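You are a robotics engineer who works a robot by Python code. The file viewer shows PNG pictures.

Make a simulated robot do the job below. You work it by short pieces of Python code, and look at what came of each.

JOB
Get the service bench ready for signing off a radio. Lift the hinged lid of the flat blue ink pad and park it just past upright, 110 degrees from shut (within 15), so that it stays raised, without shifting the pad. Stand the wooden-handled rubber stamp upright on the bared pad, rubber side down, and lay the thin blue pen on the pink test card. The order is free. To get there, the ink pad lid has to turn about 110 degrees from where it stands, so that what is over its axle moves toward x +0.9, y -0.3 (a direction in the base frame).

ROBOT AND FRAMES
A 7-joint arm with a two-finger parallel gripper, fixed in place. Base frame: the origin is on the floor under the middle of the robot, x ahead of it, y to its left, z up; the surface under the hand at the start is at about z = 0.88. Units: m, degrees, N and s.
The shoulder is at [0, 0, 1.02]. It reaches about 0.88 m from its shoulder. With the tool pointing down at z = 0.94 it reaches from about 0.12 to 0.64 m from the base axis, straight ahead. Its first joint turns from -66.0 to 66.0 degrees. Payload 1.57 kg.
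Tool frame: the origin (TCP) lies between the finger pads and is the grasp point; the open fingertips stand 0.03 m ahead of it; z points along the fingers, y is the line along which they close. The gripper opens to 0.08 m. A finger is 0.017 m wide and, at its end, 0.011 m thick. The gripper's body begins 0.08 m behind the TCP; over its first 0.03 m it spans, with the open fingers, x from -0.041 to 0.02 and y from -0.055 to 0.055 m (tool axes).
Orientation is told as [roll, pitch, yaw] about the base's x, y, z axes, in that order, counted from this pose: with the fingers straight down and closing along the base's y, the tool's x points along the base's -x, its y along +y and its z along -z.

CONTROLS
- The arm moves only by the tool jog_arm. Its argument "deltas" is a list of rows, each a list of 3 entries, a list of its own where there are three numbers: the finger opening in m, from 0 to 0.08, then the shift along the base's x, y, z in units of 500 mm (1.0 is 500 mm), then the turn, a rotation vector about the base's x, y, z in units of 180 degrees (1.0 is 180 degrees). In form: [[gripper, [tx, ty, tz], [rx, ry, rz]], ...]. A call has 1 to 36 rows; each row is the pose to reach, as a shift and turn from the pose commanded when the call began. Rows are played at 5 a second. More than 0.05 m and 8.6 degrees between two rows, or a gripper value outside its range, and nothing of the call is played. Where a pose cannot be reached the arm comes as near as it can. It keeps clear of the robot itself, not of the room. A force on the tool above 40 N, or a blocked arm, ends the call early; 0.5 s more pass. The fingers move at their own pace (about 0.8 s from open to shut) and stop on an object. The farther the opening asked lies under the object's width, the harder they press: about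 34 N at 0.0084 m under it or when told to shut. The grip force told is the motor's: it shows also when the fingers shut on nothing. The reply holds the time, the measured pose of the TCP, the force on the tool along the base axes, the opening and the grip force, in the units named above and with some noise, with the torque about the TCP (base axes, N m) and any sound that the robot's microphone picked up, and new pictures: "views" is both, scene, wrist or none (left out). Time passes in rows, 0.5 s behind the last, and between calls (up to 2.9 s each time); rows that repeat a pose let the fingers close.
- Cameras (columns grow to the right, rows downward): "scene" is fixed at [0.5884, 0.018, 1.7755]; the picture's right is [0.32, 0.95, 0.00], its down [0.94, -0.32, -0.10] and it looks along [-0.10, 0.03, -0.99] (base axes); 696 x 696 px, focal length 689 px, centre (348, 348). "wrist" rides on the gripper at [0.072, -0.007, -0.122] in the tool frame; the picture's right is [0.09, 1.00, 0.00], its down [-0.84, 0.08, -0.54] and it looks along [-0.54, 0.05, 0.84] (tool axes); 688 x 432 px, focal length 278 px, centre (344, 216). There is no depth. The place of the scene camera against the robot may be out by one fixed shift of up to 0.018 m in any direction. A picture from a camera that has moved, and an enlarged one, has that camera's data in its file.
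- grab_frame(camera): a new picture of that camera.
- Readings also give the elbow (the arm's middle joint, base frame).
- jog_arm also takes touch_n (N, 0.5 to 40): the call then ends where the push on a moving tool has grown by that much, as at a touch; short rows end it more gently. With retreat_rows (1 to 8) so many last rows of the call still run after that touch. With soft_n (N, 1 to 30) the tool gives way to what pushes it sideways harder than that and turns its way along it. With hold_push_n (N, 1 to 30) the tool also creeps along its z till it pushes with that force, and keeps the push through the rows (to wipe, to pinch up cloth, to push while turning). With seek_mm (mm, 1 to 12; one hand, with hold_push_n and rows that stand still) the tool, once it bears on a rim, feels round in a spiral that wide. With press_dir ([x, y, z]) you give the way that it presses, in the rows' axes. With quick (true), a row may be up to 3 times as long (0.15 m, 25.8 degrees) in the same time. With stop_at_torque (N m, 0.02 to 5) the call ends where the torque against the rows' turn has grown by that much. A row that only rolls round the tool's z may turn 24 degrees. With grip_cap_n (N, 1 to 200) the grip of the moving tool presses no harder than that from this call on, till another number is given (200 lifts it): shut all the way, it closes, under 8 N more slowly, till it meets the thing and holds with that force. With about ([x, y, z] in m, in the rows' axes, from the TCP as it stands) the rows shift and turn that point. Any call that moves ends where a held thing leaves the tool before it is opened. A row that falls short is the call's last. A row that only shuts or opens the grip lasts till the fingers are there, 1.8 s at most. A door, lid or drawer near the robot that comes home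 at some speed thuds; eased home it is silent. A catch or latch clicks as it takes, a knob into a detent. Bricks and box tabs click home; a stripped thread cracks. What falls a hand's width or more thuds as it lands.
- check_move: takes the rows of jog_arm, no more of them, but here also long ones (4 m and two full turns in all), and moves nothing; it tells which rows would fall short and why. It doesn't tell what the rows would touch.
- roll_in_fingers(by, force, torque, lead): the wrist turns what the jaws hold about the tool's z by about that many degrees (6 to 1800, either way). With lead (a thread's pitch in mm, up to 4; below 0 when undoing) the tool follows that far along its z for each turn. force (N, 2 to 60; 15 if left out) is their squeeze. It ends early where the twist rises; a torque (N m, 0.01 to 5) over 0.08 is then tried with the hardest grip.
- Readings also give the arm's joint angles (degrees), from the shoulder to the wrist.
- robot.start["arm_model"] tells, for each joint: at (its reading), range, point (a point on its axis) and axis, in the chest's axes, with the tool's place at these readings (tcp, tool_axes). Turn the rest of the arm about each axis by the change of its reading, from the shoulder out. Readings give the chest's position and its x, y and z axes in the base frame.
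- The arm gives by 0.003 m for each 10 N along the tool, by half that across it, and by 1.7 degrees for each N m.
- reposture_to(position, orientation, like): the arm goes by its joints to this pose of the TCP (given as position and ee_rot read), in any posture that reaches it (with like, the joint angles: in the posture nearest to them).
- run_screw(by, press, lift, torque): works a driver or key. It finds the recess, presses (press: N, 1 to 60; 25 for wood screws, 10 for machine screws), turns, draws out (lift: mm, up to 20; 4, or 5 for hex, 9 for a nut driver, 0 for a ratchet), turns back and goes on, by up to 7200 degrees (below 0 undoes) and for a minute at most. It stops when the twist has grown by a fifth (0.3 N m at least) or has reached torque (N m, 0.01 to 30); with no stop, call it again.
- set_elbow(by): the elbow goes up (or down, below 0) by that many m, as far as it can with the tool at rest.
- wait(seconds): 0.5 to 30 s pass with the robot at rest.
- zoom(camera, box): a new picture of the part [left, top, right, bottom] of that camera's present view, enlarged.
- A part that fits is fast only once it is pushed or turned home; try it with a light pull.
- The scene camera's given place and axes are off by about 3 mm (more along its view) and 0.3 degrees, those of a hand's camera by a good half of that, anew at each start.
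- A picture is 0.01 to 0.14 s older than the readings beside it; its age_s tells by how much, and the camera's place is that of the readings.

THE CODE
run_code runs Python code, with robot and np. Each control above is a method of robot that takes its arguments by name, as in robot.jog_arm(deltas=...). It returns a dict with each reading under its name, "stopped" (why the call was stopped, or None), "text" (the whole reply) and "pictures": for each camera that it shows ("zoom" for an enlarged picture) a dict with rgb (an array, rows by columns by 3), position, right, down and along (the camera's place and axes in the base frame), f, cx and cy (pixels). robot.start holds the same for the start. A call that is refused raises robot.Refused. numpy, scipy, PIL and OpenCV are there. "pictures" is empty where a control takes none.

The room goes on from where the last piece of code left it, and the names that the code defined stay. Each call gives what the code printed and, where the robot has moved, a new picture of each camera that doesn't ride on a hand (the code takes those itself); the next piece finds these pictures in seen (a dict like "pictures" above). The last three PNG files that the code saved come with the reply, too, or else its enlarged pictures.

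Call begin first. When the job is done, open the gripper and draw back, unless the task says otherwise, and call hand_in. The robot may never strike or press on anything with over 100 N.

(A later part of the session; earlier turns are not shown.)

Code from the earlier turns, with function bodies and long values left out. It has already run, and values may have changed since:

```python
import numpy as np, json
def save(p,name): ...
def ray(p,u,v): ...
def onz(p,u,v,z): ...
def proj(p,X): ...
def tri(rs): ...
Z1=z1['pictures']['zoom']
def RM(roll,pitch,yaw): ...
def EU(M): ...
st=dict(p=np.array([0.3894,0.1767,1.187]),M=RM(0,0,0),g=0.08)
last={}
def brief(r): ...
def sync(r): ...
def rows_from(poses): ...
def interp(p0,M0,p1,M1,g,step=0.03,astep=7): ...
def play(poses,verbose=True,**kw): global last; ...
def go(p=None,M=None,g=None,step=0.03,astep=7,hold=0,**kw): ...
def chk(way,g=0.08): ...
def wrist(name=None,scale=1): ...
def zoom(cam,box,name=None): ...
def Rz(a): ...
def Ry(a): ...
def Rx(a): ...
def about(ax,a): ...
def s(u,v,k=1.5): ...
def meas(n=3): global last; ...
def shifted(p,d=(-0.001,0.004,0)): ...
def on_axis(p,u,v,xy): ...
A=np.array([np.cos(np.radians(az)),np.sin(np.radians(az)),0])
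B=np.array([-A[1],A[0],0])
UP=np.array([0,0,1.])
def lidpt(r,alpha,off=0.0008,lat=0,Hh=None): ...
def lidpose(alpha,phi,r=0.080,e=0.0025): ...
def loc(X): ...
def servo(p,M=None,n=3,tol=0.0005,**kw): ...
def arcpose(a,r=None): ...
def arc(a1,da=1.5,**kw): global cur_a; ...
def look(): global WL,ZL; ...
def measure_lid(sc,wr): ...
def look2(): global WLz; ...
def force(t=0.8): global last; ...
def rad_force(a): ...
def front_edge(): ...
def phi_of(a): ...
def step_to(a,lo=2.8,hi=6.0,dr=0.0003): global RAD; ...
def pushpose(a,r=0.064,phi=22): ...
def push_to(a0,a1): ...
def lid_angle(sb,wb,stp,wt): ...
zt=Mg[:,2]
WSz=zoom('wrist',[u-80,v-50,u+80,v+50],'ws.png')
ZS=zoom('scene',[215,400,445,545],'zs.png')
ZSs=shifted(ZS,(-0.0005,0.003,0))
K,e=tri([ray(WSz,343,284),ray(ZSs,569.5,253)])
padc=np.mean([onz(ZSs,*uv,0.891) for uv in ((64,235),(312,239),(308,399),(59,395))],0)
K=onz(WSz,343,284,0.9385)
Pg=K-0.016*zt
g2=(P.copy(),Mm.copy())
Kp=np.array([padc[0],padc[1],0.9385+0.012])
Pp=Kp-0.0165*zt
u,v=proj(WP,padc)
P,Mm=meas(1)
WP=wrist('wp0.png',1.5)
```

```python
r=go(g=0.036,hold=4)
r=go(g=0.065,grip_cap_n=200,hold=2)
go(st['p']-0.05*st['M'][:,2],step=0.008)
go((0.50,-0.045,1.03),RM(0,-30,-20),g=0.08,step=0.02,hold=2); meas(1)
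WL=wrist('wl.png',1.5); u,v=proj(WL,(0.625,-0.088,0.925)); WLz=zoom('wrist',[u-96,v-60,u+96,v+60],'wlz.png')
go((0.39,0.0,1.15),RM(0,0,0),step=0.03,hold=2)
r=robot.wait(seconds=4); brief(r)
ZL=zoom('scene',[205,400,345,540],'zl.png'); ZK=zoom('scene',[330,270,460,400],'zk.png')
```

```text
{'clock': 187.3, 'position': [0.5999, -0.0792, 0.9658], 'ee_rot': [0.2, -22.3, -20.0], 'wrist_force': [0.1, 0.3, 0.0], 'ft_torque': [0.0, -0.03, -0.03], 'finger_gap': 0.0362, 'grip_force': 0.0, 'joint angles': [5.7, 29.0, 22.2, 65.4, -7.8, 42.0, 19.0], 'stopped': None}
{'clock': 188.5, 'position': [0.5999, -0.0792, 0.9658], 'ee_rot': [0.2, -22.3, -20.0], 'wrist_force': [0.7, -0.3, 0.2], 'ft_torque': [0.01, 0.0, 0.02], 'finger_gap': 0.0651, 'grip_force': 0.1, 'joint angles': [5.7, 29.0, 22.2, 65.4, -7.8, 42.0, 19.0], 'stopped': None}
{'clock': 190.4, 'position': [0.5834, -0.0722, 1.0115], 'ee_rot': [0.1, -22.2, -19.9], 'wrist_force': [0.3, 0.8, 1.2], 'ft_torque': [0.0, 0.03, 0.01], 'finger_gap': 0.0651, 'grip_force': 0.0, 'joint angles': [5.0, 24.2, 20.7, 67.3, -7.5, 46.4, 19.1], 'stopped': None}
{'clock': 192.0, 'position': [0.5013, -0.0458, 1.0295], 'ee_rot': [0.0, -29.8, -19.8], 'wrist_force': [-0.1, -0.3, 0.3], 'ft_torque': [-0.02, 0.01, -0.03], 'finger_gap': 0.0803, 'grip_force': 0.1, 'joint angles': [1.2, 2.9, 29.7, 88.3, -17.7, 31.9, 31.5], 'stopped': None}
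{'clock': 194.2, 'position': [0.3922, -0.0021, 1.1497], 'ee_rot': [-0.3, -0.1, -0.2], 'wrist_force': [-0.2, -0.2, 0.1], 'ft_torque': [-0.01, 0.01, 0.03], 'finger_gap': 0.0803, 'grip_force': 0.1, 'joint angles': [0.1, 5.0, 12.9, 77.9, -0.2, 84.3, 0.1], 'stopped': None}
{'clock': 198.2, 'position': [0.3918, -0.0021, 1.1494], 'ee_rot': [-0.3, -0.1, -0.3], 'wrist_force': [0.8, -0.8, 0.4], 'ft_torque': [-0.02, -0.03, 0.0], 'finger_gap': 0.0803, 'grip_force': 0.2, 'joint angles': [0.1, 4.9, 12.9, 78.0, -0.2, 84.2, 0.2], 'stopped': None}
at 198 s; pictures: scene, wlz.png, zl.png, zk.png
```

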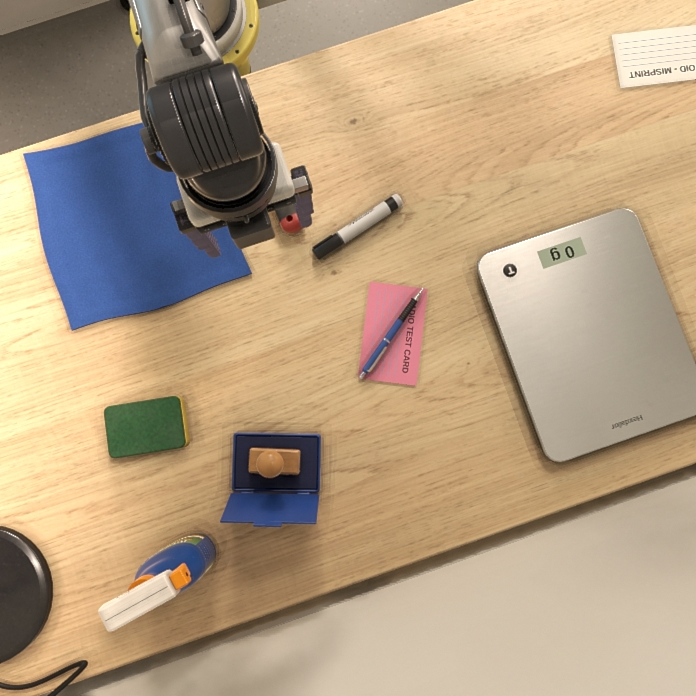

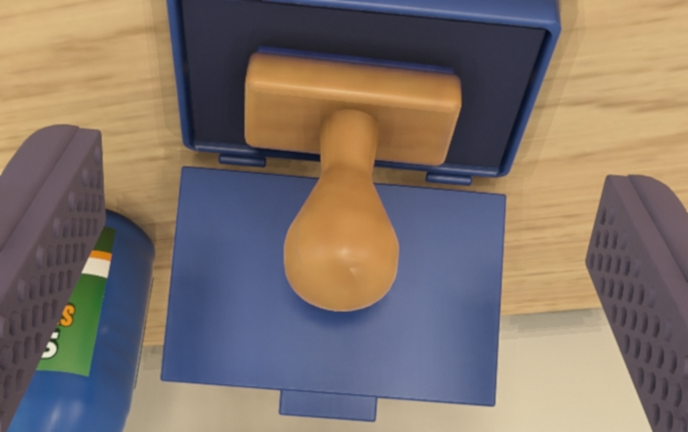

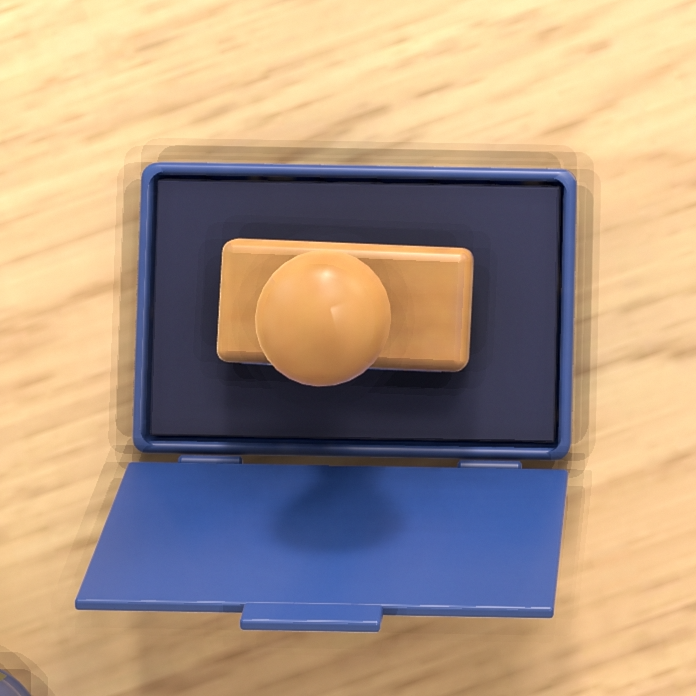

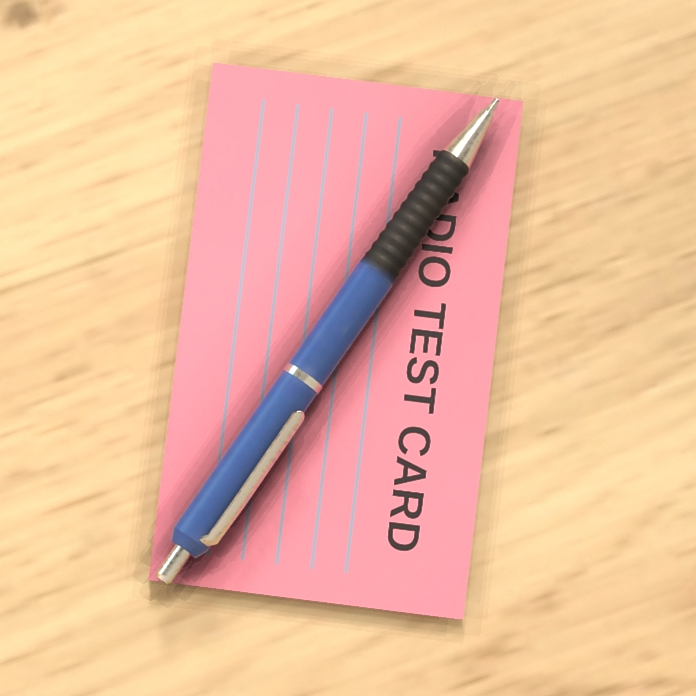

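```python
ZLs=shifted(ZL,(-0.0005,0.003,0))
Xb=[tri([ray(ZLs,*a),ray(WLz,*b)])[0] for a,b in (((128,463),(182,167)),((568,470),(506,195)))]
Xt=[tri([ray(ZLs,*a),ray(WLz,*b)])[0] for a,b in (((76,602),(161,378)),((554,609),(495,404)))]
d=np.mean([loc(x) for x in Xt],0)-np.mean([loc(x) for x in Xb],0); print('lid',np.degrees(np.arctan2(d[2],-d[0])))
for a,b in (((176,504),(210,461)),((477,510),(491,465))): print('knuckle shift mm',(onz(ZL,*b,0.893)-onz(Z1,*a,0.893))*1000)
k=tri([ray(ZLs,323,318),ray(WLz,341,253)])[0]; bc=onz(ZLs,345,305,0.906); print('knob',k,'base centre',bc)
```

```text
lid 110.0975342067345
knuckle shift mm [-1.9157 -0.1997  0.    ]
knuckle shift mm [-2.1579  0.299   0.    ]
knob [ 0.607  -0.0831  0.9495] base centre [ 0.6067 -0.0825  0.906 ]
at 198 s; pictures: none, as the robot has not moved
```

Request:
hand_in()

```text
Handed in.
```

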